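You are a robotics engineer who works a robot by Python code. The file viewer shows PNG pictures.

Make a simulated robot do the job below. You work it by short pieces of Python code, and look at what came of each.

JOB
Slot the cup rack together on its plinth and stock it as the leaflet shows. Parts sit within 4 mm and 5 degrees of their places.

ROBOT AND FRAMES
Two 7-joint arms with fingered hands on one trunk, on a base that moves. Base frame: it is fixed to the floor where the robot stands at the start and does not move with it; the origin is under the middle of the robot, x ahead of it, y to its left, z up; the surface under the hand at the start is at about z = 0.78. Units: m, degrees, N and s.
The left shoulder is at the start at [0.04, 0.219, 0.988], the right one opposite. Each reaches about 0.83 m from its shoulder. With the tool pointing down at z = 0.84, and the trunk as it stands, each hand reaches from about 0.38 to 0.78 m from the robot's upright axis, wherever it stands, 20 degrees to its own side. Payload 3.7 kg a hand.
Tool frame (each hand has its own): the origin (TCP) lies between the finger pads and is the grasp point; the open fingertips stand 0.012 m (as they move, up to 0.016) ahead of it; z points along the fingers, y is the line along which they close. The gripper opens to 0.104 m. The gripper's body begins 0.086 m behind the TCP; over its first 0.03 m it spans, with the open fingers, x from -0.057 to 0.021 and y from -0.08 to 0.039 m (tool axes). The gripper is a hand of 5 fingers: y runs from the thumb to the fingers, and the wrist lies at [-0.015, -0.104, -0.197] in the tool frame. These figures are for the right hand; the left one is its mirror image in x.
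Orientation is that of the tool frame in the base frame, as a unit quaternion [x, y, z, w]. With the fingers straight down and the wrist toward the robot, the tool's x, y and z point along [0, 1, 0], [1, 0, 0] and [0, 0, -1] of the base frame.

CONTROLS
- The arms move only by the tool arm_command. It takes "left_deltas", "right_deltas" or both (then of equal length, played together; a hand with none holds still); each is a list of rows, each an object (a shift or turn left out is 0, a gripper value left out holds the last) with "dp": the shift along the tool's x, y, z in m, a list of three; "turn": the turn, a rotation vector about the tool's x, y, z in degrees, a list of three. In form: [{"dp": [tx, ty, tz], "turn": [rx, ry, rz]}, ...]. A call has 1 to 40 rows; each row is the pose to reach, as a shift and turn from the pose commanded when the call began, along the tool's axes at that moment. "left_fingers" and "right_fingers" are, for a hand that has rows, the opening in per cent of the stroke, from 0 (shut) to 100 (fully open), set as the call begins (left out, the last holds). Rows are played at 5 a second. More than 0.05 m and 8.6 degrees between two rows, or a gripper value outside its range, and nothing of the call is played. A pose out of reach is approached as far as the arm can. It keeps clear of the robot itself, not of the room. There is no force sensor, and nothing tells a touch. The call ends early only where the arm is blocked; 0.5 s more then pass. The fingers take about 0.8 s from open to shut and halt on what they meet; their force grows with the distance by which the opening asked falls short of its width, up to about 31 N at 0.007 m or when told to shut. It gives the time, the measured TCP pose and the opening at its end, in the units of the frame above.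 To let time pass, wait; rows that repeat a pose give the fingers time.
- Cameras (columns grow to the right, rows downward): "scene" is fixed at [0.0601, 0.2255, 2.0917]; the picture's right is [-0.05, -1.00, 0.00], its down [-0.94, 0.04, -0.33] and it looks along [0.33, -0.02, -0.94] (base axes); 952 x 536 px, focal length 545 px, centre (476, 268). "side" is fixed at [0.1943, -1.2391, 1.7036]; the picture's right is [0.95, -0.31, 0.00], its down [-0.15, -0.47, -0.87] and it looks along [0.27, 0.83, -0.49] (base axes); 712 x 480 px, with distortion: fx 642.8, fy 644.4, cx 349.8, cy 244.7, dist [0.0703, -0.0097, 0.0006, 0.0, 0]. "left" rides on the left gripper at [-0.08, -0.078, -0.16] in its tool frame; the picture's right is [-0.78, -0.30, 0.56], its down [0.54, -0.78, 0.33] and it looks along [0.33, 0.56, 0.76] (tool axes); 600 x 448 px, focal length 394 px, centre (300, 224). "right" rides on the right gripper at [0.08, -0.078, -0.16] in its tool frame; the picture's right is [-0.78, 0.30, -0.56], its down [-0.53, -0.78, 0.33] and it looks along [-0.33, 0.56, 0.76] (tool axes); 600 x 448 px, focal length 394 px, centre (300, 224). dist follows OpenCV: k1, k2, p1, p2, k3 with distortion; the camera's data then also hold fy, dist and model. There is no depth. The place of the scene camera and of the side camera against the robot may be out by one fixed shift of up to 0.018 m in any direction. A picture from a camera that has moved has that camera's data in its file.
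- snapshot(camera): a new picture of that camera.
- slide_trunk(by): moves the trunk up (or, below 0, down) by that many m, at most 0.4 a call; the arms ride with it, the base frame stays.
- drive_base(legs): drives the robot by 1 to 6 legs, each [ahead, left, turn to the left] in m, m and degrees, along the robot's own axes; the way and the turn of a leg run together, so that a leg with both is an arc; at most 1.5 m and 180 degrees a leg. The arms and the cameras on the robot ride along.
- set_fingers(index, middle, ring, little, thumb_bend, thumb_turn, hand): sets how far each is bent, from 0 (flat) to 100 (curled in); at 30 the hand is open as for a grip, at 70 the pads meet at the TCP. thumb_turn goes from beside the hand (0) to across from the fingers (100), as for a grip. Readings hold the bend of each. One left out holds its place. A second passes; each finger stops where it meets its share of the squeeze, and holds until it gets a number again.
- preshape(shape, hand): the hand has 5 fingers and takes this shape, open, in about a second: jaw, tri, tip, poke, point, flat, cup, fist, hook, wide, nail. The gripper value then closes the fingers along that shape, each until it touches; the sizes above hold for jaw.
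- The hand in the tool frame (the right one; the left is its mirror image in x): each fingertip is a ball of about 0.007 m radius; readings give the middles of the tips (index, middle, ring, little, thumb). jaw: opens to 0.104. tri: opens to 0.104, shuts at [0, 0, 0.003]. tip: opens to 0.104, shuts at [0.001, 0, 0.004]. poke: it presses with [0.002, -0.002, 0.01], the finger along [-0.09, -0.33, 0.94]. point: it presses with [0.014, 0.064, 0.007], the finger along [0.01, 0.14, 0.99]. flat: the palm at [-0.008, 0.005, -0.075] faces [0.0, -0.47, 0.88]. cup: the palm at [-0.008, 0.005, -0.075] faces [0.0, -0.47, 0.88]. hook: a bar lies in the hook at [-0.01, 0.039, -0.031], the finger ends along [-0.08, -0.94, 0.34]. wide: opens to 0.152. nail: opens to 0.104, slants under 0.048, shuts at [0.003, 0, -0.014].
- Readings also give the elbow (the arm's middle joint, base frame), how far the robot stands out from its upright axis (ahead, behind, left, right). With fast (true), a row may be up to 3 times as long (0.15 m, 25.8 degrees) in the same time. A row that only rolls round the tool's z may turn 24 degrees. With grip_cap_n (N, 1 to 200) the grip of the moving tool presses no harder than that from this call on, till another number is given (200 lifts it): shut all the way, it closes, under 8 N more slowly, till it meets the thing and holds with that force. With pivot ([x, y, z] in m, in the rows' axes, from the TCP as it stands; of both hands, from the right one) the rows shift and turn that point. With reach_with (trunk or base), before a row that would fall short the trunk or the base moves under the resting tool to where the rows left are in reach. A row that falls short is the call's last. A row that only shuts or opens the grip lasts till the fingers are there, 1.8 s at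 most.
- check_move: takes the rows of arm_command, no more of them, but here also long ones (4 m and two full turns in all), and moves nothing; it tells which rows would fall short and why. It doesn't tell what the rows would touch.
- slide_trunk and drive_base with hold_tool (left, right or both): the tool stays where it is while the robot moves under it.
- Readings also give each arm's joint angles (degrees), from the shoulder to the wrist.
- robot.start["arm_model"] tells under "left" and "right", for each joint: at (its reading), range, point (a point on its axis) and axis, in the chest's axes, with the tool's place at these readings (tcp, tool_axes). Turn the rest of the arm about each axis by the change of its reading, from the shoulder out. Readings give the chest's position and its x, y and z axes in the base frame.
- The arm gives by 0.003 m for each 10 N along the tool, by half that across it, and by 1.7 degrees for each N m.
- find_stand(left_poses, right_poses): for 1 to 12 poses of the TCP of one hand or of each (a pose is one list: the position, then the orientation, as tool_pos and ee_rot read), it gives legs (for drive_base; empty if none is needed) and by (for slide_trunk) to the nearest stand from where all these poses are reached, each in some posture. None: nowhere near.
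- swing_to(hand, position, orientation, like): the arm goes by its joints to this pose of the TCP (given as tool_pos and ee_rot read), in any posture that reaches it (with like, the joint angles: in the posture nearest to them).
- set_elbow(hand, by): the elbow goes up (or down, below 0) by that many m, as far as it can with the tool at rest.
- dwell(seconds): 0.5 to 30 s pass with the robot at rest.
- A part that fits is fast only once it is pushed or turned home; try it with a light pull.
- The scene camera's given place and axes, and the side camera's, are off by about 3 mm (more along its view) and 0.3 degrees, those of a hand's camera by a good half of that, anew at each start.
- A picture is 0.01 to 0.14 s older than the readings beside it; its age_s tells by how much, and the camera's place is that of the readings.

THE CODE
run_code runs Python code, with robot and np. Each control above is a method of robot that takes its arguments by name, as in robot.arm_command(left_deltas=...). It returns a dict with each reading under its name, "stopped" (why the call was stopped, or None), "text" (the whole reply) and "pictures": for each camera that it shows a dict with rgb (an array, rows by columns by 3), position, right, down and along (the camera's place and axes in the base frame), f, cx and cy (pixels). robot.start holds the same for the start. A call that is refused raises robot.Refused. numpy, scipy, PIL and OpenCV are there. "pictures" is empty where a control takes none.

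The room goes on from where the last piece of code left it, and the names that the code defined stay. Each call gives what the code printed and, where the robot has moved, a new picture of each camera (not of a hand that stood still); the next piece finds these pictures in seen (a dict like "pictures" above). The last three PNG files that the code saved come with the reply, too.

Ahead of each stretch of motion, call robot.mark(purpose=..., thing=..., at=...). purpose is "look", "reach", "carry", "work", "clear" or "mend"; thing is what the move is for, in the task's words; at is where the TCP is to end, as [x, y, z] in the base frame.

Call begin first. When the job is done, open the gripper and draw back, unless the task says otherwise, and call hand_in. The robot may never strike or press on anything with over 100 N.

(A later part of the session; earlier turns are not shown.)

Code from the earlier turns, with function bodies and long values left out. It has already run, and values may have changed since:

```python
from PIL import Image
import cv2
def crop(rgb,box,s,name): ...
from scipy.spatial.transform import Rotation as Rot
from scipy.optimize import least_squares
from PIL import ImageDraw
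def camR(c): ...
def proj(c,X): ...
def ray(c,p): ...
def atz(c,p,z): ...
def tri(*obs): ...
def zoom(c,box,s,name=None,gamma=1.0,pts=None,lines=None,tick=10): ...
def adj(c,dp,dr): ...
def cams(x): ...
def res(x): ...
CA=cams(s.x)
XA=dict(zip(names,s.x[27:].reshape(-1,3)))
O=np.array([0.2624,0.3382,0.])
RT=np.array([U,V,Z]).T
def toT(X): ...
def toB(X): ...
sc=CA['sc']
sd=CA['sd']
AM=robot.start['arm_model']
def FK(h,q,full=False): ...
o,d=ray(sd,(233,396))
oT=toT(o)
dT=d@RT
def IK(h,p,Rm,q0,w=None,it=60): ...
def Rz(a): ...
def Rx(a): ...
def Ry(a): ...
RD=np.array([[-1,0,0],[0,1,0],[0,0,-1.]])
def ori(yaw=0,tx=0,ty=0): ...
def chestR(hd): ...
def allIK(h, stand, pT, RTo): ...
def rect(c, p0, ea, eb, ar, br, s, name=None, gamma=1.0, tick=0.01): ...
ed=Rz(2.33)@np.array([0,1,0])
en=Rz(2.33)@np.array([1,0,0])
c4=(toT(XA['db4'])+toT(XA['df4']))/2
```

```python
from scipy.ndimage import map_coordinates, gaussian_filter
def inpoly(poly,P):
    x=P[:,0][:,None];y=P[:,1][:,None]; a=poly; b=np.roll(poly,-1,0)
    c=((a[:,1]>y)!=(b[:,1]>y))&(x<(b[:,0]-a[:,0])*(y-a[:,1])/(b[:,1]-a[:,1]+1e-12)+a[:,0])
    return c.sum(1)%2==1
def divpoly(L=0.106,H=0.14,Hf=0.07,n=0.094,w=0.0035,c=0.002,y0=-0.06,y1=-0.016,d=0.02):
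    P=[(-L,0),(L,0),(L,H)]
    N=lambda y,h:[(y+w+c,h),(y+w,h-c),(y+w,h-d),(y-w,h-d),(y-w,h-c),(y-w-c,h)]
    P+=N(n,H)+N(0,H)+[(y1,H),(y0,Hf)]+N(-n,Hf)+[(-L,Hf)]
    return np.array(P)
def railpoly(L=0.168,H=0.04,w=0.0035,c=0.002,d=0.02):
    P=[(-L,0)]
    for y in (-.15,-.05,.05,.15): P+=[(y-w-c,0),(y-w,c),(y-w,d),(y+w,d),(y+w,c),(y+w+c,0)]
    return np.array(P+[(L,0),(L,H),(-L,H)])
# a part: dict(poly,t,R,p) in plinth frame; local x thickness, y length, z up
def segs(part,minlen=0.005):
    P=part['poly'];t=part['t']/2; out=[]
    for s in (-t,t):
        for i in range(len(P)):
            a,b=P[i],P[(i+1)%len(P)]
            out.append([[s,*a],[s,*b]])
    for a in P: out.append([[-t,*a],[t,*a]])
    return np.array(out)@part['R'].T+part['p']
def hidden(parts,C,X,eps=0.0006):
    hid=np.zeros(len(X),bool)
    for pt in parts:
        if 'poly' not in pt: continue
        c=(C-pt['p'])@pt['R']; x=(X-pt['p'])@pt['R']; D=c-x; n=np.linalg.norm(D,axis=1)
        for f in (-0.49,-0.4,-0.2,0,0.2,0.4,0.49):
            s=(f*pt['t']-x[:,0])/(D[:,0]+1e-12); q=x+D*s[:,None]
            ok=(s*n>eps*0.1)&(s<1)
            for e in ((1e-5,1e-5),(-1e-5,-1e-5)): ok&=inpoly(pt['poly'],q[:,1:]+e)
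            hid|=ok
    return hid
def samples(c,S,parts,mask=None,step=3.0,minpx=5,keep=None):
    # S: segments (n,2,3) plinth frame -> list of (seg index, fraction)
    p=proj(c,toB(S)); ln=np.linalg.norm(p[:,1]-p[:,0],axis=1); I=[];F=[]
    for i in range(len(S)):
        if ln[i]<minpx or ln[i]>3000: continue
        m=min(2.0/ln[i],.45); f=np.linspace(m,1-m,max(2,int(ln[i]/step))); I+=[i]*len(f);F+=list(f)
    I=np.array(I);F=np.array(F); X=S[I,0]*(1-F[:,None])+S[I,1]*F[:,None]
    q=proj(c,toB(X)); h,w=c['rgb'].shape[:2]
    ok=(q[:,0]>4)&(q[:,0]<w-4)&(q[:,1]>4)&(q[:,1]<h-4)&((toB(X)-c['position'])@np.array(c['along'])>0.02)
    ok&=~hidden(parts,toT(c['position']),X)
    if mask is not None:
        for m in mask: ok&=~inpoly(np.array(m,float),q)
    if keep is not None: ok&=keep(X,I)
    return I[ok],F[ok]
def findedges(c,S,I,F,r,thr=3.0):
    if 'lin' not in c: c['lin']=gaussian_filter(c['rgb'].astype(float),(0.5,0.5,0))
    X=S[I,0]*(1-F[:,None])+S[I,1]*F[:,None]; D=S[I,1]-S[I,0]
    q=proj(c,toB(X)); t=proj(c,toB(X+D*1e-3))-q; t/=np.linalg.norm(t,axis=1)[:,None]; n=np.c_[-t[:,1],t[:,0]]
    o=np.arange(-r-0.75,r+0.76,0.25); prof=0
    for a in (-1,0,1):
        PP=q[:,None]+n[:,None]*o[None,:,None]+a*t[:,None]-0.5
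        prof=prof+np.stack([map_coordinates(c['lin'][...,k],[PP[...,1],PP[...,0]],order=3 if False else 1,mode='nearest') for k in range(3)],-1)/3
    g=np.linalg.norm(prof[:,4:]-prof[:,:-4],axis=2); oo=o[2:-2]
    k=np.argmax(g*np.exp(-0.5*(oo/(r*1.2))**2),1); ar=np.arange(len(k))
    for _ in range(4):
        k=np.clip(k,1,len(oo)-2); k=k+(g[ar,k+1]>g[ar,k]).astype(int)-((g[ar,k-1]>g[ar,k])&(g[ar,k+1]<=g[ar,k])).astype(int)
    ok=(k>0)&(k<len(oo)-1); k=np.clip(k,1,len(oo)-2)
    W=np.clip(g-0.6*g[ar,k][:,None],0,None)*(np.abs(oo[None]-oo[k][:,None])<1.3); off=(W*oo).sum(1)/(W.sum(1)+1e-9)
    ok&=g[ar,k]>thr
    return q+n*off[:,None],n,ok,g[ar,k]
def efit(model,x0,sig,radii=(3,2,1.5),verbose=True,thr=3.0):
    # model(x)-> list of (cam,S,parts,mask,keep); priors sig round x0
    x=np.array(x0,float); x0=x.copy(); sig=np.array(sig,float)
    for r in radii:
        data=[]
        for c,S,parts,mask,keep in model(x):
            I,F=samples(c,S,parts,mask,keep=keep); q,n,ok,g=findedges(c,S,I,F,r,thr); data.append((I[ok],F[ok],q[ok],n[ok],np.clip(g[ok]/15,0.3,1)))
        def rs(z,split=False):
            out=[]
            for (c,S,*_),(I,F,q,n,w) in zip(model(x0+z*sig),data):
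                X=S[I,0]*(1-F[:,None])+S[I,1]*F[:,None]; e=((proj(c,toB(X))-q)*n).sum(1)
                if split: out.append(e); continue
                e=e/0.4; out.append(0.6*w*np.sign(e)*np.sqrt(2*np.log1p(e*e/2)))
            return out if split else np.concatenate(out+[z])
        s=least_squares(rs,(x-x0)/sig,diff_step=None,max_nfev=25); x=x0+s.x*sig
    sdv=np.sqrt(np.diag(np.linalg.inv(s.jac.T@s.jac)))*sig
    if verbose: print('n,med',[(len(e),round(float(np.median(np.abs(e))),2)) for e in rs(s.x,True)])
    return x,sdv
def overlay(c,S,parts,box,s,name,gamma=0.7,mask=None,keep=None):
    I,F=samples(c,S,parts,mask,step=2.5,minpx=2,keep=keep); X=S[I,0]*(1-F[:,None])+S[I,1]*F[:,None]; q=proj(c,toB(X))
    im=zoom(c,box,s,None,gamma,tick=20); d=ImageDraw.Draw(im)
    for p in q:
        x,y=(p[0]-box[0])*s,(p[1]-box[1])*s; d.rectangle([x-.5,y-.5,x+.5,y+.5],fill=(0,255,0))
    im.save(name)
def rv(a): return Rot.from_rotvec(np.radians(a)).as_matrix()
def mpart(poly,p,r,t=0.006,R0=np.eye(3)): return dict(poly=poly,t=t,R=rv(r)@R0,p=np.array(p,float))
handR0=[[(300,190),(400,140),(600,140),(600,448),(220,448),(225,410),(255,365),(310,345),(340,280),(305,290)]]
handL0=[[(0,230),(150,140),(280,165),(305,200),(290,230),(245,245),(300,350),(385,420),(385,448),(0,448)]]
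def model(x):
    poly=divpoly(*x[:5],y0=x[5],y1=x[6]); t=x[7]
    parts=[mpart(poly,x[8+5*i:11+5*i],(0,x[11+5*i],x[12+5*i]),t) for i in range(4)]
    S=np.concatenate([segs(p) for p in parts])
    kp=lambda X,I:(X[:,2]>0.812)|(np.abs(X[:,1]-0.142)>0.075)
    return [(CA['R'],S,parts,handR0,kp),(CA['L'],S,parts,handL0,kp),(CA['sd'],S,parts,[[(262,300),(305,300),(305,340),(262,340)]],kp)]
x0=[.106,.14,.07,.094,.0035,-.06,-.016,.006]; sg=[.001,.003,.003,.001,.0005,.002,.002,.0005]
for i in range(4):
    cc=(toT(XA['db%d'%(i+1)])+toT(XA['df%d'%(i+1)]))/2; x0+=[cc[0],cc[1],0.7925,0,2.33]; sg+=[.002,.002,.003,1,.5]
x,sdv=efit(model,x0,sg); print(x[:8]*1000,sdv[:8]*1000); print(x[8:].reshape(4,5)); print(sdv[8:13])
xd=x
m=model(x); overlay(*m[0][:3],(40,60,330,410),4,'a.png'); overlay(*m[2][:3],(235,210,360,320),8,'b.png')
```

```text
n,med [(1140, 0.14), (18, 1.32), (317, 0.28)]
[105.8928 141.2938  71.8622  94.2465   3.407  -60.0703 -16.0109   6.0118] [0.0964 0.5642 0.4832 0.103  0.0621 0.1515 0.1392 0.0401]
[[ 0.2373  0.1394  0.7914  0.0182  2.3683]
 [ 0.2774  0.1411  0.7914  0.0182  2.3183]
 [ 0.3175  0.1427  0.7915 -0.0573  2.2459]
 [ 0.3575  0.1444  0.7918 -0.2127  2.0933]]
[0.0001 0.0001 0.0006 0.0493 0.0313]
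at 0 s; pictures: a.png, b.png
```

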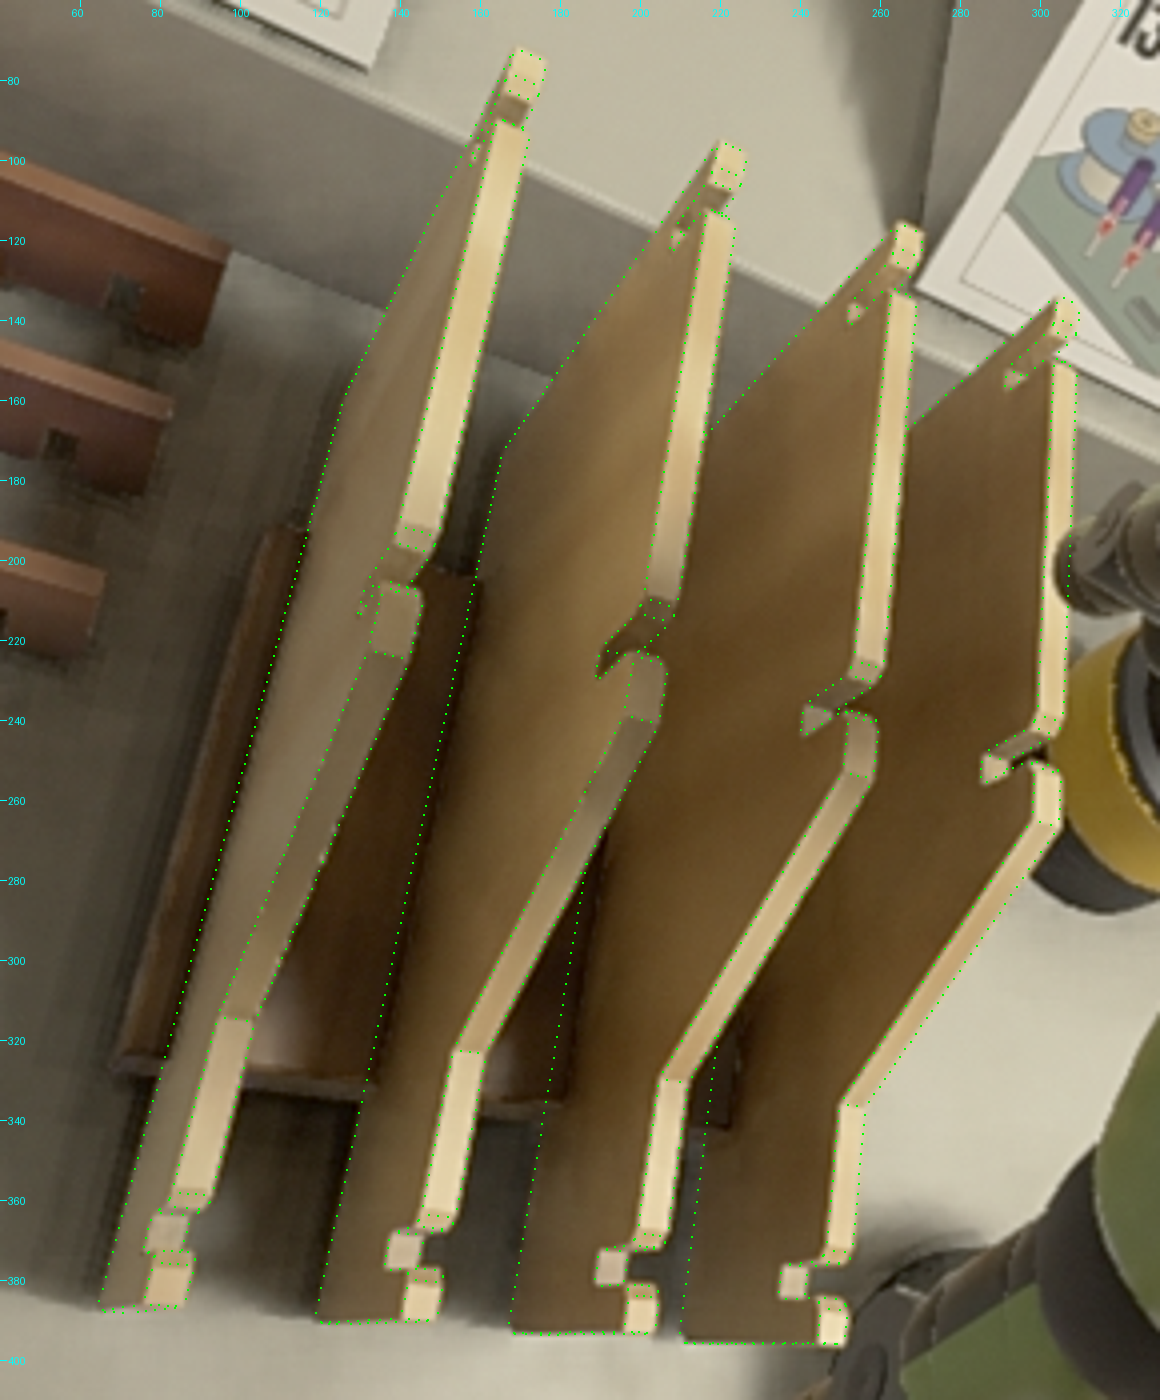

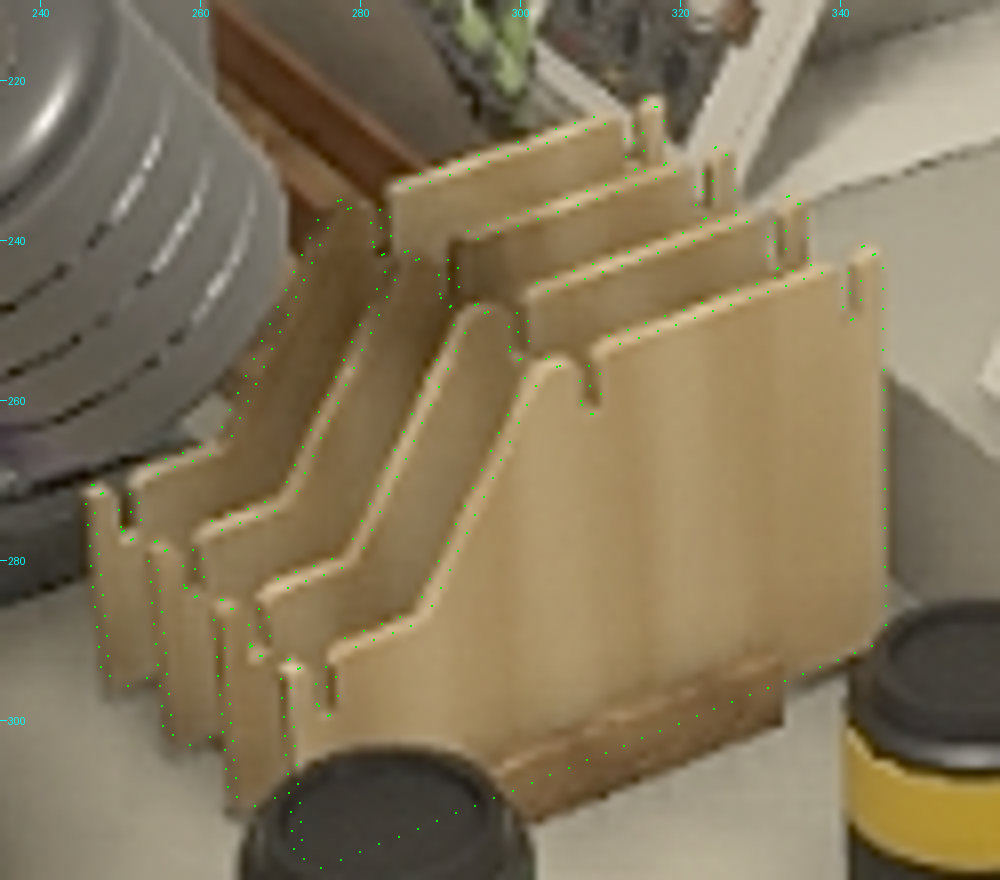

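```python
from scipy.spatial.transform import Slerp
last=robot.start
def meas(h,r=None):
    r=r or last
    return toT(r[h+'_tool_pos']), RT.T@Rot.from_quat(r[h+'_ee_rot']).as_matrix()
CMD={h:meas(h) for h in ('left','right')}
def sync(r=None):
    for h in ('left','right'): CMD[h]=meas(h,r)
def ang(A,B): return np.degrees(np.linalg.norm(Rot.from_matrix(A.T@B).as_rotvec()))
def slerp(A,B,f): return A@Rot.from_rotvec(f*Rot.from_matrix(A.T@B).as_rotvec()).as_matrix()
def plan(start,wps,amax=8.0):
    # wps: (p,R,step,blend); returns list of poses, one per row
    P=[np.array(start[0],float)];Rs=[start[1]];st=[];bl=[0]
    for w in wps:
        P.append(np.array(w[0],float)); Rs.append(Rs[-1] if w[1] is None else w[1]); st.append(w[2] if len(w)>2 else 0.04); bl.append(w[3] if len(w)>3 else 0.03)
    n=len(wps); N=200; s=np.linspace(0,n,n*N+1)
    Ls=[np.linalg.norm(P[i+1]-P[i]) for i in range(n)]
    def lin(t):
        i=min(int(t),n-1); f=t-i; return P[i]*(1-f)+P[i+1]*f, slerp(Rs[i],Rs[i+1],f)
    pos=[];rot=[];vm=[]
    for t in s:
        p,Rm=lin(t); k=int(round(t))
        if 0<k<n and bl[k]>0:
            a=min(.5,bl[k]/max(Ls[k-1],1e-6)); b=min(.5,bl[k]/max(Ls[k],1e-6))
            if k-a<t<k+b:
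                f=(t-(k-a))/(a+b); pa,Ra=lin(k-a); pb,Rb=lin(k+b)
                p=(1-f)**2*pa+2*f*(1-f)*P[k]+f*f*pb; Rm=slerp(slerp(Ra,Rs[k],f),slerp(Rs[k],Rb,f),f)
        pos.append(p);rot.append(Rm);vm.append(st[min(int(t),n-1)])
    pos=np.array(pos); RR=Rot.from_matrix(np.array(rot))
    dl=np.linalg.norm(np.diff(pos,axis=0),axis=1); da=np.degrees((RR[:-1].inv()*RR[1:]).magnitude())
    ds=np.maximum(dl,da*0.04/amax)+1e-9; v=np.minimum(np.array(vm[1:])*ds/np.maximum(dl,1e-9),0.042); v=np.where(da*0.04/amax>dl,np.minimum(v,0.04),v)
    acc=0.022; v[0]=min(v[0],0.008); v[-1]=min(v[-1],0.005)
    for i in range(1,len(v)): v[i]=min(v[i],np.sqrt(v[i-1]**2+2*acc*ds[i]))
    for i in range(len(v)-2,-1,-1): v[i]=min(v[i],np.sqrt(v[i+1]**2+2*acc*ds[i]))
    T=np.r_[0,np.cumsum(ds/v)]; m=max(1,int(np.ceil(T[-1]-1e-6))); out=[]
    for t in np.linspace(0,T[-1],m+1)[1:]:
        j=min(np.searchsorted(T,t-1e-12),len(T)-1); out.append((pos[j],rot[j]))
    out[-1]=(P[-1],Rs[-1]); return out
def rows(start,poses):
    p0,R0_=start
    return [dict(dp=[float(a) for a in R0_.T@(p-p0)],turn=[float(a) for a in np.degrees(Rot.from_matrix(R0_.T@Rm).as_rotvec())]) for p,Rm in poses]
def chk(h,poses):
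    r=robot.check_move(**{h+'_deltas':rows(CMD[h],[(np.array(p,float),Rm) for p,Rm in poses])}); print(r['text']); return r
def simarm(h,stand,q,poses,show=True):
    su,sv,hd,dz=stand; Rc=chestR(hd); pc=np.array([su,sv,0.987+dz]); rg=np.array(AM[h]['range']); mid=rg.mean(1); hw=(rg[:,1]-rg[:,0])/2
    q=np.array(q,float); p,Rm=FK(h,q); cur=(Rc@p+pc,Rc@Rm)
    for nm,pT,RTo in poses:
        worst=0;mm=999
        for p,Rm in plan(cur,[(pT,RTo)]):
            p=Rc.T@(p-pc);Rm=Rc.T@Rm
            for k in range(3):
                pp,RR,pts,ax=FK(h,q,True); J=np.vstack([np.cross(ax,pp-pts).T,ax.T]); nv=np.linalg.svd(J)[2][-1]
                g=((q-mid)/hw)**7/hw; q=q-nv*np.clip((nv@g)*3000,-1.5,1.5)
                q,e=IK(h,p,Rm,q,it=12)
            worst=max(worst,e); mm=min(mm,np.minimum(q-rg[:,0],rg[:,1]-q).min())
        cur=(np.array(pT,float),RTo); pts=FK(h,q,True)[2]@Rc.T+pc
        if show: print(' %-8s err %.3f marg %3.0f'%(nm,worst,mm),np.round(q),'elb',np.round(pts[3],2),'wr',np.round(pts[5],2))
    return q
DS=[(np.array([0.2373+0.04*i,0.1394+0.00166*i,0.7875]),Rz(2.33)) for i in range(4)]
RL=ori(-87.67); RP=ori(-90)
seq=[('pre4',(0.357,0.162,0.97),RL),('pick4',(0.357,0.162,0.9135),RL),('up4',(0.357,0.162,1.08),RL),('ov1',(-0.15,0.018,1.0),RP),('put1',(-0.15,0.018,0.915),RP),('pick1',(0.237,0.157,0.9135),RL),('ov4',(0.15,0.018,0.98),RP),('put4',(0.15,0.018,0.915),RP)]
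for stand in [(0.254,-0.3446,-15.8,0),(0.254,-0.3446,-15.8,0.15),(0.27,-0.40,0,0.0),(0.27,-0.40,0,0.15)]:
    print(stand); simarm('left',stand,AM['left']['at'],seq)
chk('left',[(p,Rm) for n,p,Rm in seq]);
```

```text
(0.254, -0.3446, -15.8, 0)
 pre4     err 0.039 marg   0 [-63. 147.  81.  79. 127. -64. -24.] elb [-0.03  0.03  1.11] wr [0.22 0.18 1.17]
 pick4    err 0.032 marg   0 [-66. 147.  77.  84. 124. -57. -24.] elb [-0.03  0.04  1.1 ] wr [0.23 0.18 1.11]
 up4      err 0.099 marg   0 [-57. 147.  88.  64. 130. -79. -25.] elb [-0.03  0.02  1.14] wr [0.16 0.2  1.28]
 ov1      err 0.073 marg   0 [ -43.   85.   91.   87.  128. -115.  -54.] elb [-0.25 -0.17  0.98] wr [-0.26  0.03  1.2 ]
 put1     err 0.042 marg   0 [ -57.   75.   90.   97.  125. -113.  -65.] elb [-0.26 -0.21  0.95] wr [-0.25  0.03  1.11]
 pick1    err 0.000 marg   4 [-51. 134.  58.  96. 138. -55. -39.] elb [-0.1  -0.01  1.12] wr [0.13 0.17 1.11]
 ov4      err 0.000 marg  16 [-28. 111.  59. 121. 137. -70. -26.] elb [-0.2 -0.1  1.1] wr [0.05 0.03 1.18]
 put4     err 0.000 marg  16 [-30. 107.  51. 128. 130. -62. -27.] elb [-0.21 -0.1   1.08] wr [0.05 0.03 1.11]
(0.254, -0.3446, -15.8, 0.15)
 pre4     err 0.040 marg   0 [-66. 147.  62.  89. 129. -41. -30.] elb [-0.03  0.04  1.24] wr [0.22 0.18 1.18]
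 pick4    err 0.072 marg   0 [-66. 147.  54.  90. 132. -32. -35.] elb [-0.03  0.04  1.24] wr [0.21 0.19 1.14]
 up4      err 0.061 marg   0 [-66. 147.  79.  83. 124. -59. -24.] elb [-0.02  0.04  1.25] wr [0.23 0.18 1.28]
 ov1      err 0.002 marg   0 [ -37.   67.   69.  100.  116. -113.  -68.] elb [-0.25 -0.22  1.05] wr [-0.25  0.03  1.2 ]
 put1     err 0.000 marg   5 [ -44.   62.   61.  101.  110. -102.  -78.] elb [-0.24 -0.25  1.04] wr [-0.25  0.03  1.11]
 pick1    err 0.000 marg   4 [-62. 136.  45. 100. 138. -33. -49.] elb [-0.09  0.02  1.24] wr [0.13 0.17 1.11]
 ov4      err 0.000 marg   7 [-28. 109.  29. 133. 122. -46. -33.] elb [-0.21 -0.1   1.23] wr [0.05 0.03 1.18]
 put4     err 0.000 marg  11 [-37. 112.  23. 133. 115. -33. -36.] elb [-0.2  -0.08  1.23] wr [0.05 0.03 1.11]
(0.27, -0.4, 0, 0.0)
 pre4     err 0.256 marg   0 [-66. 147.  83.  60. 134. -68. -40.] elb [-0.1  -0.11  1.1 ] wr [0.01 0.15 1.18]
 pick4    err 0.252 marg   0 [-66. 147.  77.  64. 136. -61. -43.] elb [-0.1  -0.11  1.1 ] wr [0.03 0.15 1.15]
 up4      err 0.301 marg   0 [-61. 147.  89.  48. 135. -81. -38.] elb [-0.1  -0.12  1.12] wr [-0.05  0.14  1.26]
 ov1      err 0.281 marg   0 [ -39.  119.   51.   63.  145. -105.  -83.] elb [-0.22 -0.24  1.11] wr [-0.25  0.03  1.2 ]
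 put1     err 0.000 marg  12 [-41. 113.  43.  73. 144. -94. -88.] elb [-0.23 -0.26  1.08] wr [-0.25  0.03  1.11]
 pick1    err 0.118 marg   0 [-66. 147.  74.  64. 140. -67. -53.] elb [-0.1  -0.11  1.1 ] wr [0.02 0.16 1.13]
 ov4      err 0.091 marg   0 [-50. 135.  70.  97. 143. -69. -45.] elb [-0.16 -0.17  1.13] wr [0.05 0.03 1.18]
 put4     err 0.000 marg  13 [-52. 133.  63. 103. 142. -60. -49.] elb [-0.16 -0.17  1.12] wr [0.05 0.03 1.11]
(0.27, -0.4, 0, 0.15)
 pre4     err 0.256 marg   0 [-66. 147.  67.  70. 141. -48. -48.] elb [-0.1  -0.1   1.24] wr [0.04 0.15 1.24]
 pick4    err 0.275 marg   0 [-66. 147.  61.  72. 144. -41. -53.] elb [-0.1  -0.1   1.24] wr [0.04 0.15 1.21]
 up4      err 0.269 marg   0 [-66. 147.  79.  63. 135. -63. -42.] elb [-0.1  -0.11  1.25] wr [0.02 0.15 1.31]
 ov1      err 0.228 marg   0 [-44. 112.  37.  77. 144. -85. -93.] elb [-0.24 -0.26  1.22] wr [-0.25  0.03  1.2 ]
 put1     err 0.000 marg  13 [ -53.  113.   31.   78.  148.  -74. -102.] elb [-0.24 -0.25  1.2 ] wr [-0.25  0.03  1.11]
 pick1    err 0.155 marg   0 [-66. 147.  54.  72. 153. -47. -68.] elb [-0.11 -0.1   1.24] wr [0.02 0.16 1.18]
 ov4      err 0.126 marg   0 [-57. 134.  53. 107. 140. -47. -55.] elb [-0.16 -0.16  1.26] wr [0.05 0.03 1.18]
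 put4     err 0.000 marg   4 [-62. 137.  48. 107. 140. -38. -60.] elb [-0.15 -0.14  1.24] wr [0.05 0.03 1.11]
every row is in reach
left fingertips at the last pose, as now bent (base frame): [[0.331, 0.141, 0.913], [0.348, 0.145, 0.912], [0.364, 0.148, 0.916], [0.378, 0.155, 0.935], [0.305, 0.255, 0.914]]
at 0 s; pictures: scene, side
```

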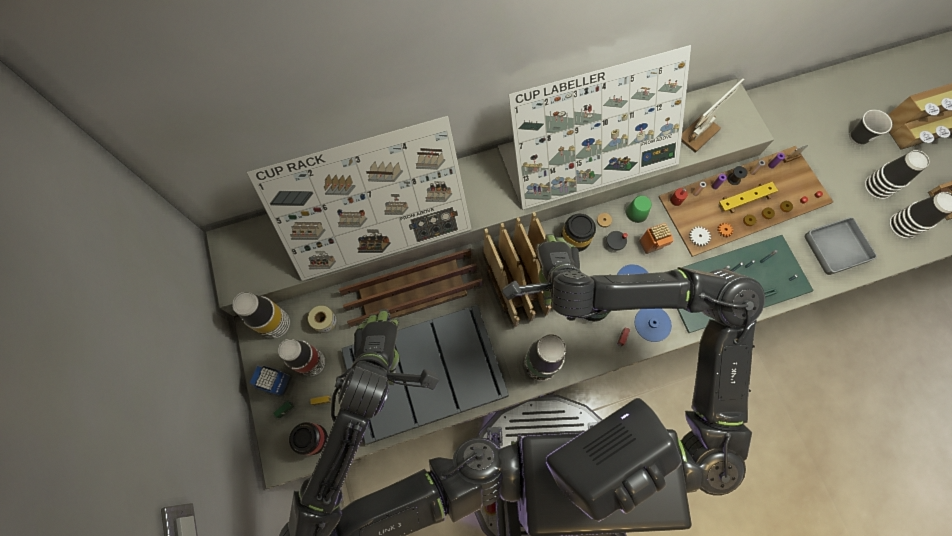

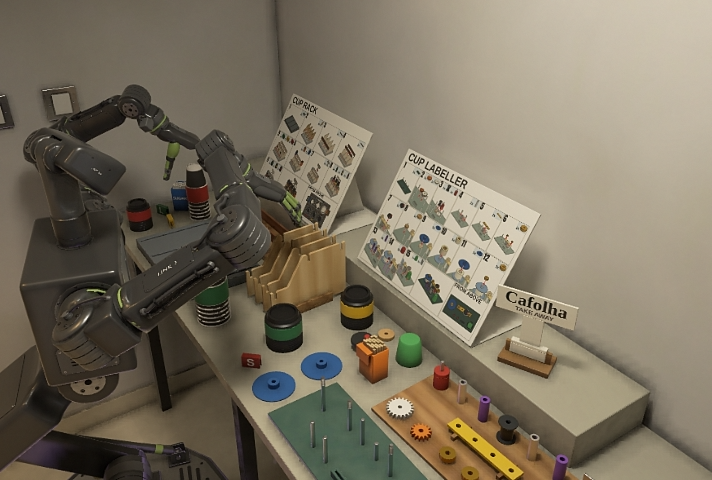

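```python
LOG=[]
def report(r,hs=('left','right')):
    print('t',r['t'],'stopped',r['stopped'])
    for h in hs:
        p,Rm=meas(h,r); e=np.degrees(Rot.from_matrix(Rm@CMD[h][1].T).as_rotvec())
        print(h,'p',p,'err mm',np.round((p-CMD[h][0])*1000,1),'deg',np.round(e,2),'w',r[h+'_gripper_width'],'bend',r[h+'_bend'],'q',np.round(r[h+'_joint angles']),'elb',np.round(toT(r[h+'_elbow']),2))
def move(left=None,right=None,lf=None,rf=None,raw=False,quiet=False,**kw):
    global last
    PL={}
    for h,w in (('left',left),('right',right)):
        if w is not None: PL[h]=w if raw else plan(CMD[h],w)
    n=max(len(v) for v in PL.values())
    for h in PL: PL[h]=list(PL[h])+[PL[h][-1]]*(n-len(PL[h]))
    for a in range(0,n,40):
        args=dict(kw)
        for h in PL: args[h+'_deltas']=rows(CMD[h],PL[h][a:a+40])
        if a==0:
            if lf is not None: args['left_fingers']=lf
            if rf is not None: args['right_fingers']=rf
        r=robot.arm_command(**args); last=r
        for h in PL: CMD[h]=(np.array(PL[h][min(a+40,n)-1][0],float),PL[h][min(a+40,n)-1][1])
        LOG.append(r['text'])
        if r['stopped']: print('STOPPED',r['text']); break
    if not quiet: print('rows',n); report(r,tuple(PL))
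    return r
def snap(cam):
    r=robot.snapshot(camera=cam); c=dict(r['pictures'][cam]); c['tool']={h:meas(h,r) for h in ('left','right')} if 'left_tool_pos' in r else None; c['r']={k:v for k,v in r.items() if k!='pictures'}; return c
robot.mark(purpose='reach',thing='first divider',at=list(toB((0.3565,0.162,0.9135))))
last=robot.slide_trunk(by=0.15); sync(); report(last)
print(last['chest position'],last['chest axes'])
chk('left',[(p,Rm) for n,p,Rm in seq]); chk('right',[((0.58,-0.03,1.12),ori(60))]);
```

```text
t 2.4 stopped None
left p [-0.039   0.0231  1.1685] err mm [0. 0. 0.] deg [0. 0. 0.] w 0.1034 bend [30.0, 30.0, 30.0, 30.0, 30.0, 97.0] q [ 58. 116. -14. 125. 115. -83.  26.] elb [-0.25 -0.27  1.23]
right p [0.3055 0.0789 1.1549] err mm [0. 0. 0.] deg [0. 0. 0.] w 0.1035 bend [30.0, 30.0, 30.0, 30.0, 30.0, 97.0] q [120.   7. -81.  95. -96.  99. -93.] elb [ 0.57 -0.11  1.3 ]
[0.0004, 0.003, 1.1369] [[1.0, 0.0, -0.0005], [0.0, 1.0, -0.0021], [0.0005, 0.0021, 1.0]]
every row is in reach
left fingertips at the last pose, as now bent (base frame): [[0.33, 0.141, 0.913], [0.346, 0.144, 0.912], [0.363, 0.148, 0.916], [0.376, 0.155, 0.935], [0.303, 0.255, 0.914]]
right hand would fall short: row 1 (row 1: joint 7 at its end (1 is at the shoulder); short by 0.064 m and 16.0 degrees; another posture of the arm reaches the last pose; with reach_with the robot looks for a place from which the rows are in reach)
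right fingertips at the last pose, as now bent (base frame): [[0.399, -0.17, 1.12], [0.415, -0.174, 1.119], [0.432, -0.178, 1.123], [0.446, -0.183, 1.142], [0.376, -0.285, 1.12]]
at 2 s; pictures: scene, right, left, side
```

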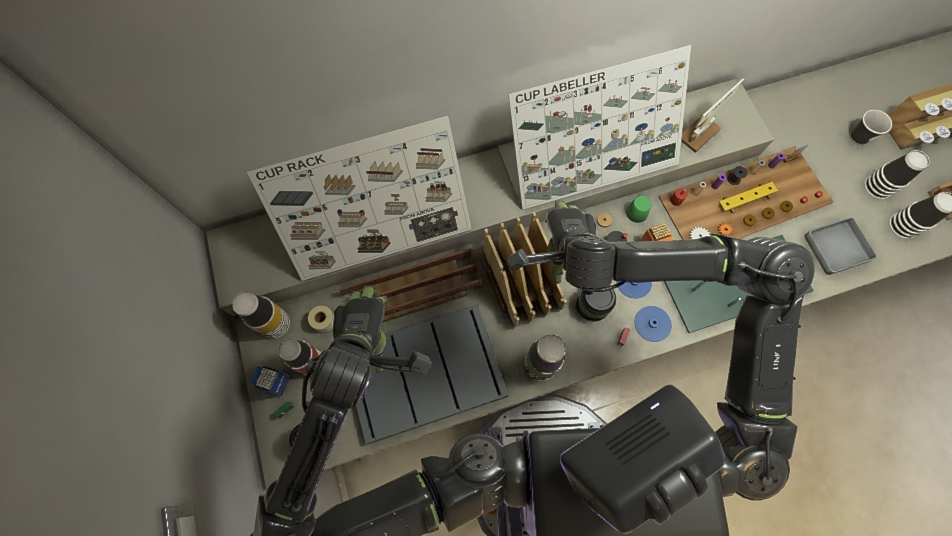

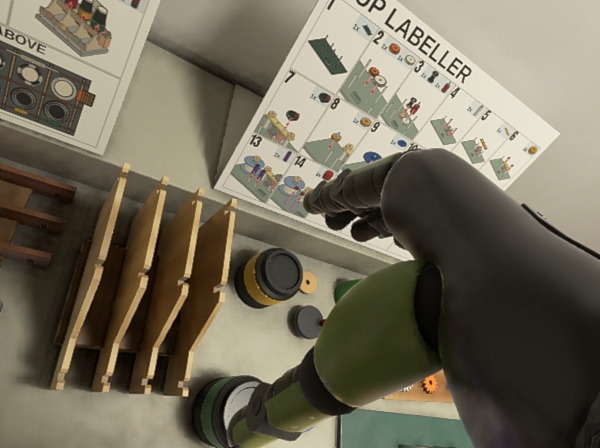

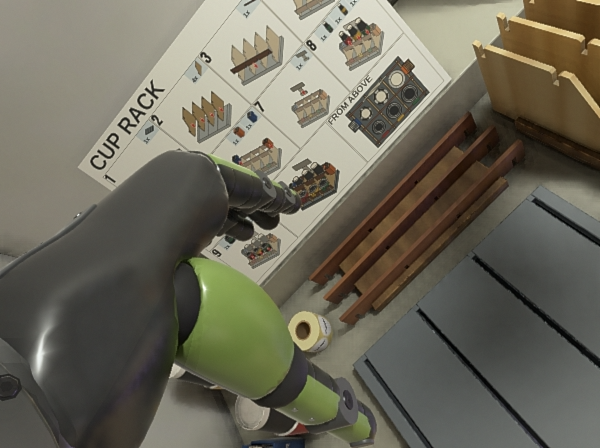

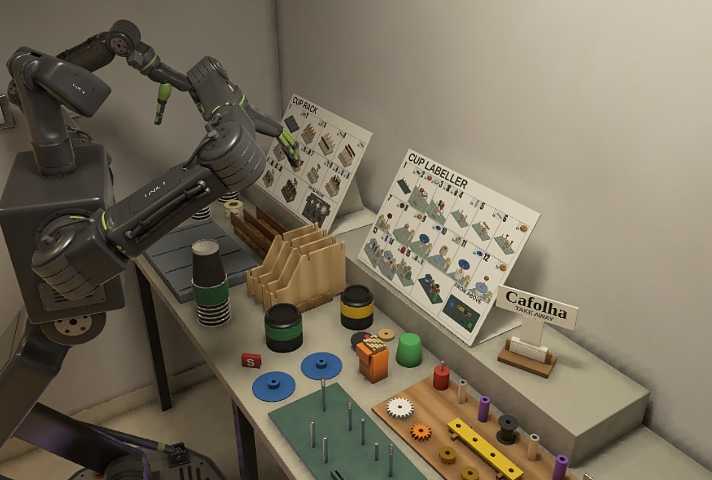

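```python
S1={k:snap(k) for k in ('left','right','scene','side')}
print(S1['left'].keys(), S1['left']['r'].keys())
def fixed(c,k):
    c=dict(c); c.pop('lin',None)
    for a in ('position','right','down','along'): c[a]=CA[k][a]
    return c
lp=[toT(tri((sc,a),(sd,b))[0]) for a,b in [((247.2,171.5),(293.4,93.4)),((447.8,115.8),(373.2,133.2))]]
print(lp,toT(XA['lf']))
LE=(lp[1]-lp[0]); LW=np.linalg.norm(LE); LE/=LW; LU=lp[1]-toT(XA['lf']); LH=np.linalg.norm(LU); LU-=LE*(LU@LE); LU/=np.linalg.norm(LU); L00=toT(XA['lf'])-LE*LW
print(LW,LH,LE,LU,L00)
rect(S1['left'],L00,LE,LU,(0,LW),(0,LH),3,'a.png',0.8,0.02)
rect(S1['left'],L00,LE,LU,(0.27,LW),(0,0.10),8,'b.png',0.7)
rect(S1['right'],L00,LE,LU,(0.27,LW),(0,0.18),7,'c.png',0.7)
```

```text
dict_keys(['position', 'right', 'down', 'along', 'f', 'cx', 'cy', 'age_s', 'rgb', 'tool', 'r']) dict_keys(['stopped', 'text', 'taken'])
[array([-0.2085,  0.4338,  1.1286]), array([0.2104, 0.4337, 1.1274])] [0.2096 0.2828 0.8649]
0.418933504901975 0.30275359544376695 [ 1.     -0.0003 -0.0028] [0.0026 0.4983 0.867 ] [-0.2093  0.2829  0.8661]
at 2 s; pictures: a.png, b.png, c.png
```

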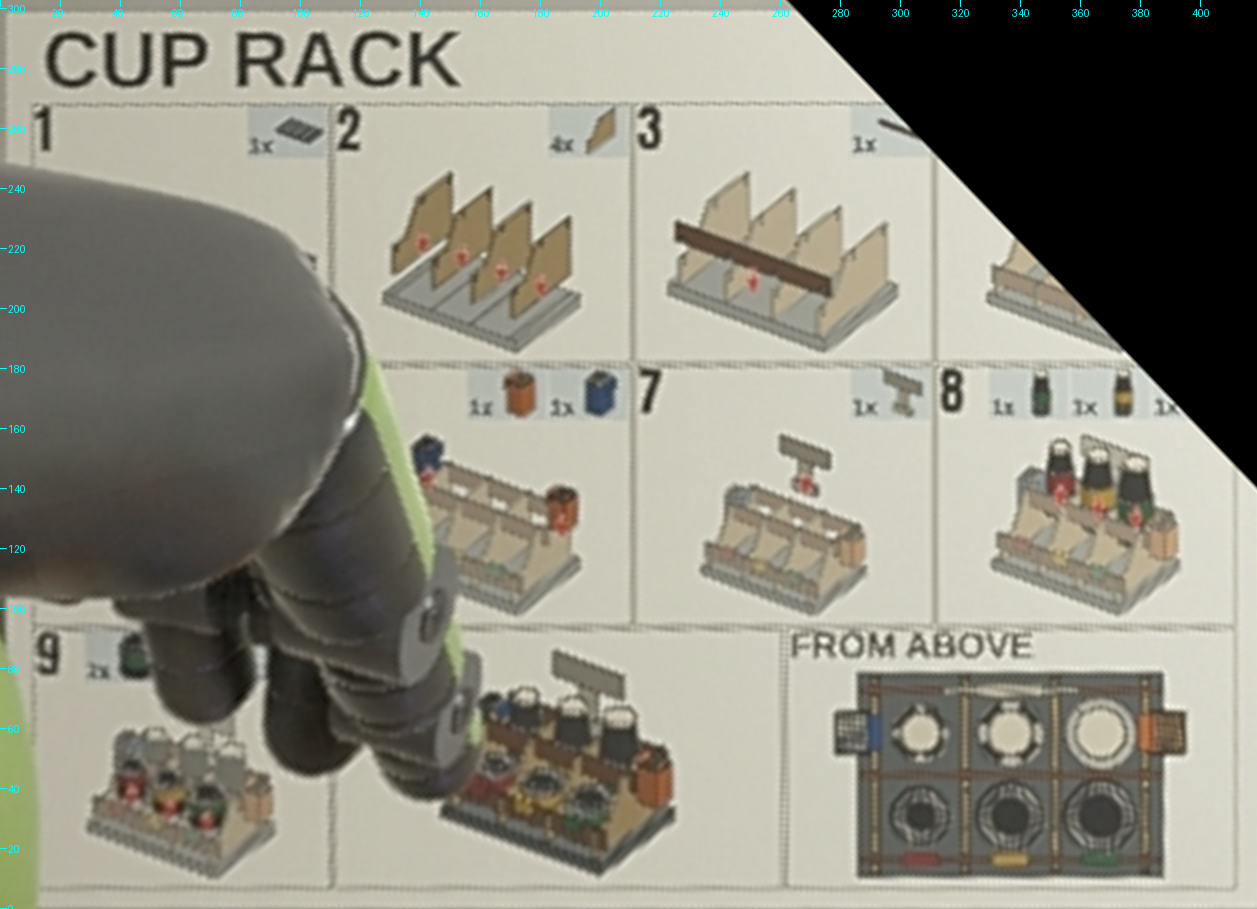

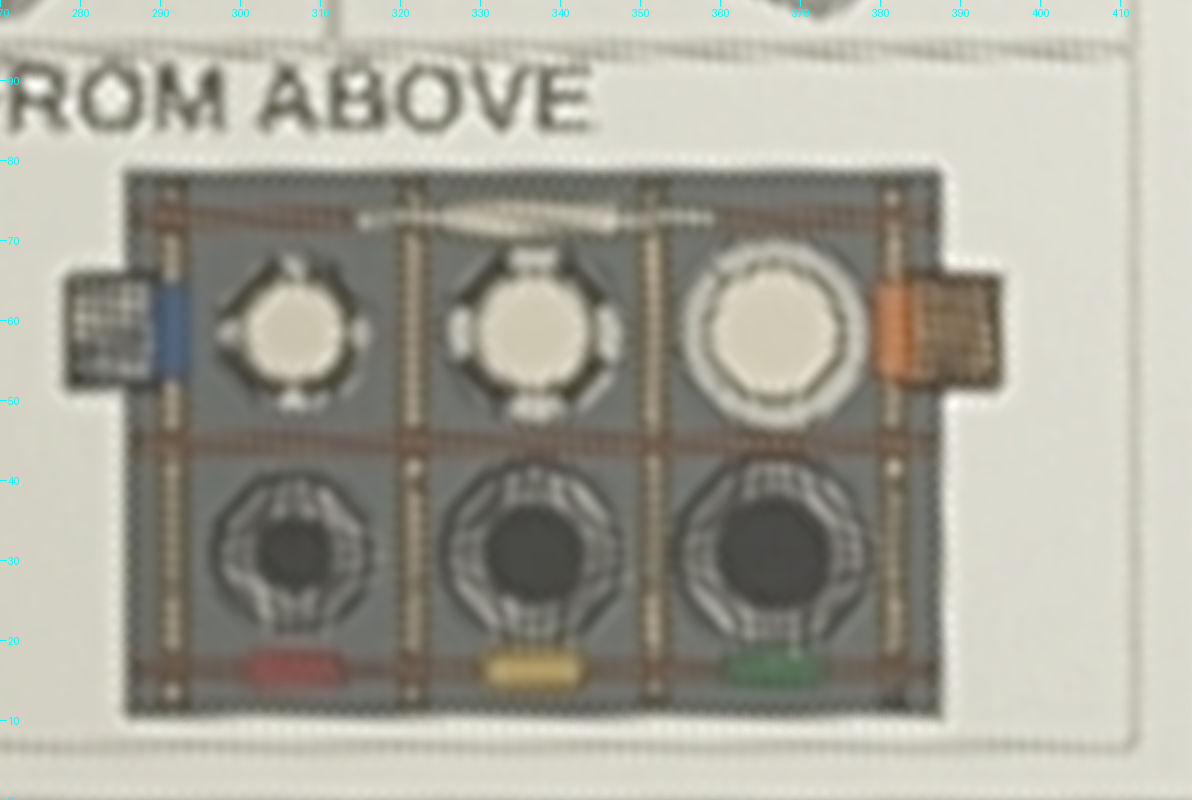

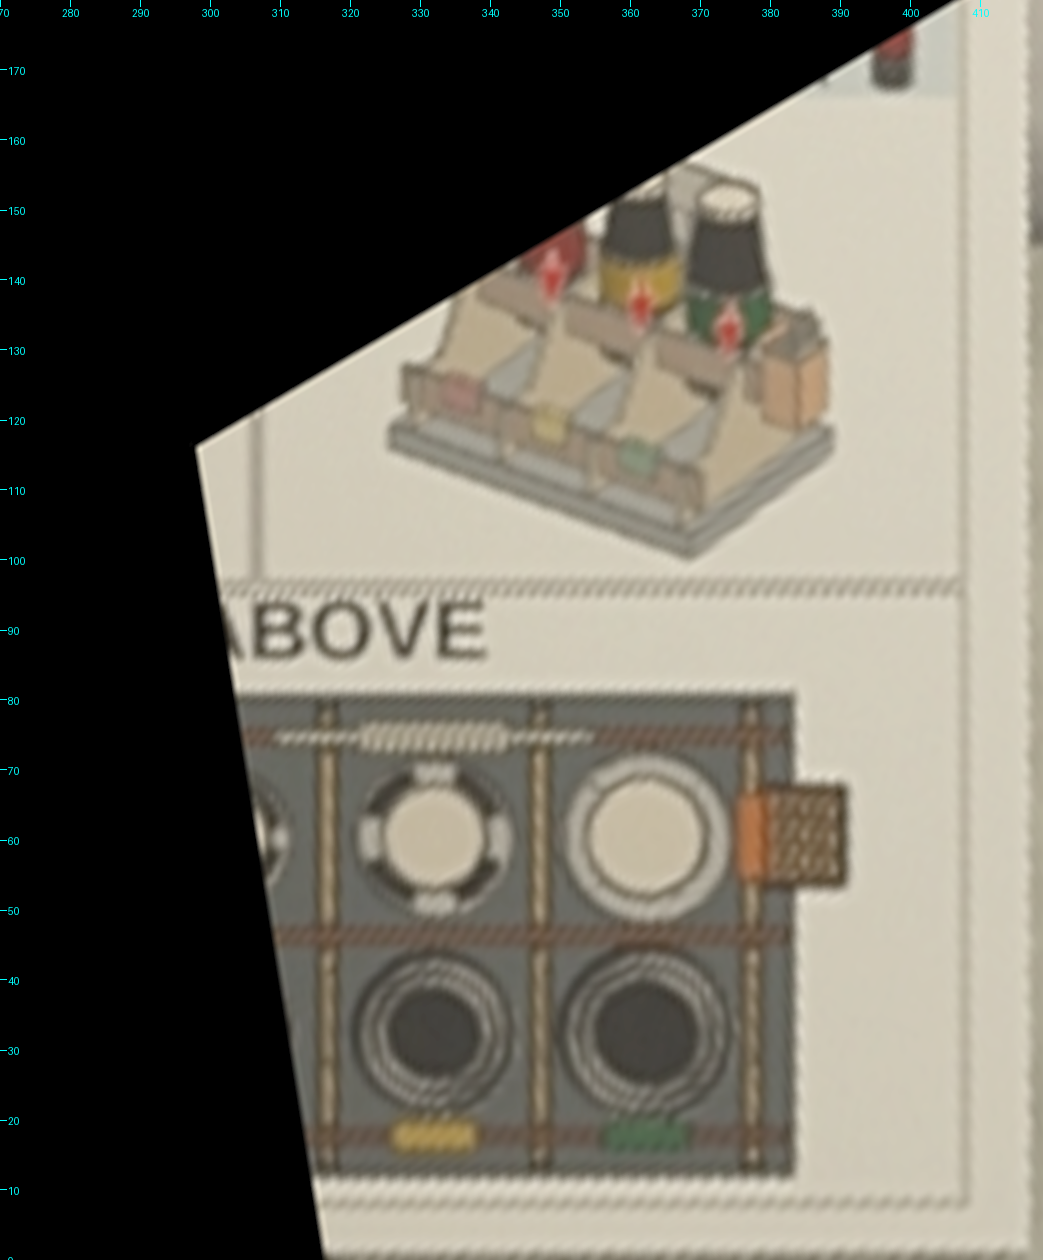

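```python
def ikcheck(h,wps):
    ps=plan(CMD[h],wps); idx=np.unique(np.linspace(0,len(ps)-1,min(40,len(ps))).round().astype(int))
    r=robot.check_move(**{h+'_deltas':rows(CMD[h],[ps[i] for i in idx])}); t=r['text'].split('\n')[0]; print(h,len(ps),t); return t.startswith('every')
g4=DS[3][0]+DS[3][1]@np.array([0,0.018,0])
wl=[((g4[0]-0.02,g4[1]-0.005,1.03),RL,0.04,0.05),((g4[0]+0.001,g4[1],0.962),RL,0.025)]
wr=[((0.62,0.0,1.15),ori(0))]
if ikcheck('left',wl) & ikcheck('right',wr):
    move(left=wl,right=wr,lf=16)
    A1=snap('left')
```

```text
left 15 every row is in reach
right 10 every row is in reach
rows 15
t 7.5 stopped None
left p [0.3576 0.163  0.963 ] err mm [0.  0.6 1. ] deg [ 0.11 -0.01 -0.18] w 0.0178 bend [64.0, 63.0, 64.0, 63.0, 63.0, 100.0] q [ 68.  26. -52.  90.  79. -80. -18.] elb [0.01 0.05 1.05]
right p [ 0.6203 -0.0004  1.1534] err mm [ 0.3 -0.4  3.4] deg [-0.09 -0.07 -0.11] w 0.1035 bend [30.0, 30.0, 30.0, 30.0, 30.0, 97.0] q [ 110.   65.  -70.  114.  -88.   90. -145.] elb [ 0.79 -0.31  1.2 ]
at 7 s; pictures: scene, right, left, side
```

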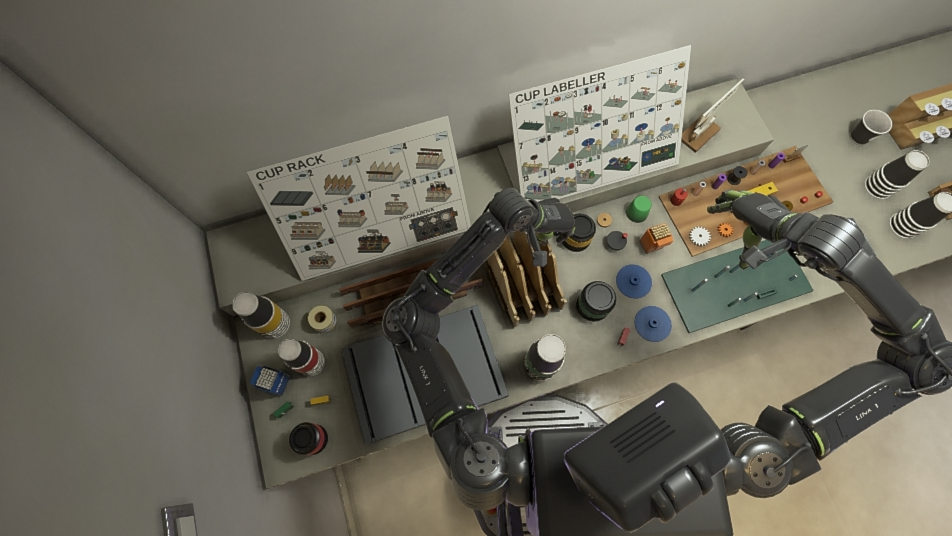

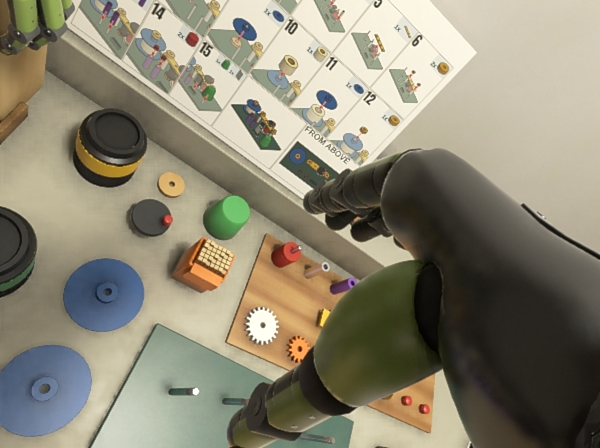

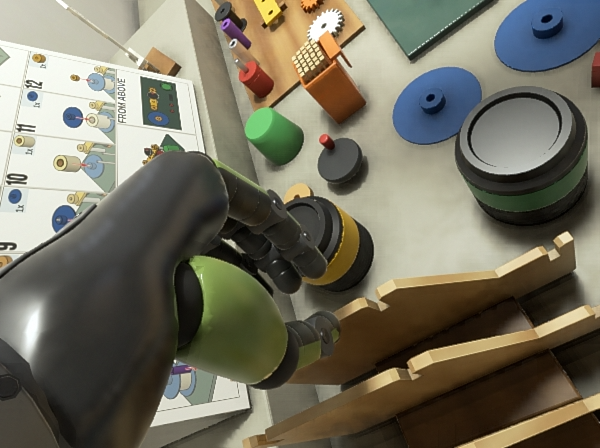

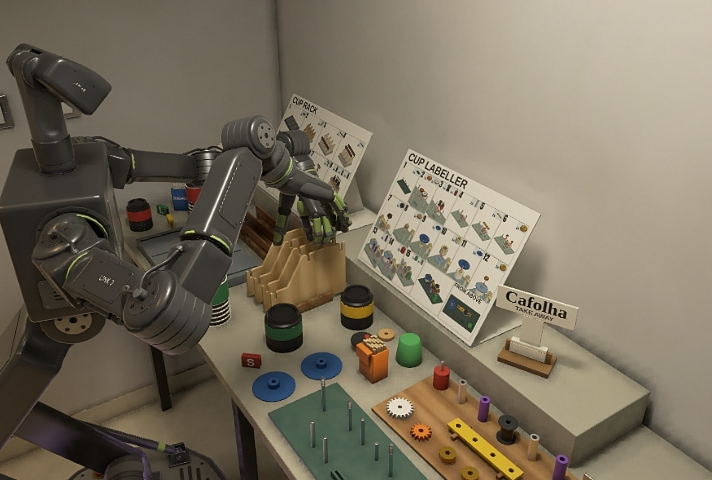

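```python
S2={k:snap(k) for k in ('right','scene','side')}
print(last['left_fingertips'])
def toolcam(c,h,r=None):
    p,Rm=meas(h,r); return (toT(c['position'])-p)@Rm, camR(c)@RT@Rm
print(toolcam(A1,'left'))
pt,Rt=meas('left')
tips=np.array(last['left_fingertips'])
lines=[proj(A1,toB(pt+np.array([[0,y,-0.1],[0,y,0.02]])@Rt.T)) for y in (-0.05,-0.04,-0.03,-0.02,-0.01)]+[proj(A1,toB(pt+np.array([[0,-0.06,z],[0,0,z]])@Rt.T)) for z in (0,-0.01,-0.02,-0.03,-0.04)]
zoom(A1,(160,180,400,420),5,'a.png',0.55,pts=proj(A1,toB(pt+tips@Rt.T)),lines=lines)
zoom(S2['side'],(250,150,370,270),8,'b.png',0.6)
handL=[[(0,250),(150,140),(230,150),(300,205),(335,265),(345,330),(335,360),(260,395),(175,365),(140,448),(0,448)]]
POLY=divpoly(0.1059,0.145,0.0756,0.0942,0.0034)
def camadj(c,x): return adj(c,toB(x[:3])-O,RT@np.radians(x[3:6]))
def model(x):
    parts=[mpart(POLY,xd[8+5*i:11+5*i]-[0,0,0.0037],(0,0,2.33)) for i in range(4)]
    S=np.concatenate([segs(p) for p in parts]); c=camadj(A1,x); 
    return [(c,S,parts,handL,lambda X,I:X[:,2]>0.812)]
A1['lin']=gaussian_filter(A1['rgb'].astype(float),(0.5,0.5,0))
x,sdv=efit(model,np.zeros(6),[.002]*3+[.3]*3,radii=(5,3,2,1.5)); print(x,sdv)
overlay(*model(x)[0][:3],(230,210,600,448),3,'c.png')
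```

```text
[[-0.0062, 0.0151, 0.0043], [0.011, 0.0158, 0.0033], [0.0271, 0.0159, 0.0004], [0.0428, 0.0178, -0.0126], [0.0002, -0.016, 0.0033]]
(array([-0.0833, -0.0761, -0.1607]), array([[-0.7775, -0.293 ,  0.5565],
       [ 0.5318, -0.7787,  0.3329],
       [ 0.3358,  0.5548,  0.7612]]))
n,med [(610, 0.2)]
[-0.0014  0.      0.0071  0.1247 -0.064   0.0104] [0.0002 0.0003 0.0001 0.0698 0.0416 0.0224]
at 7 s; pictures: a.png, b.png, c.png
```

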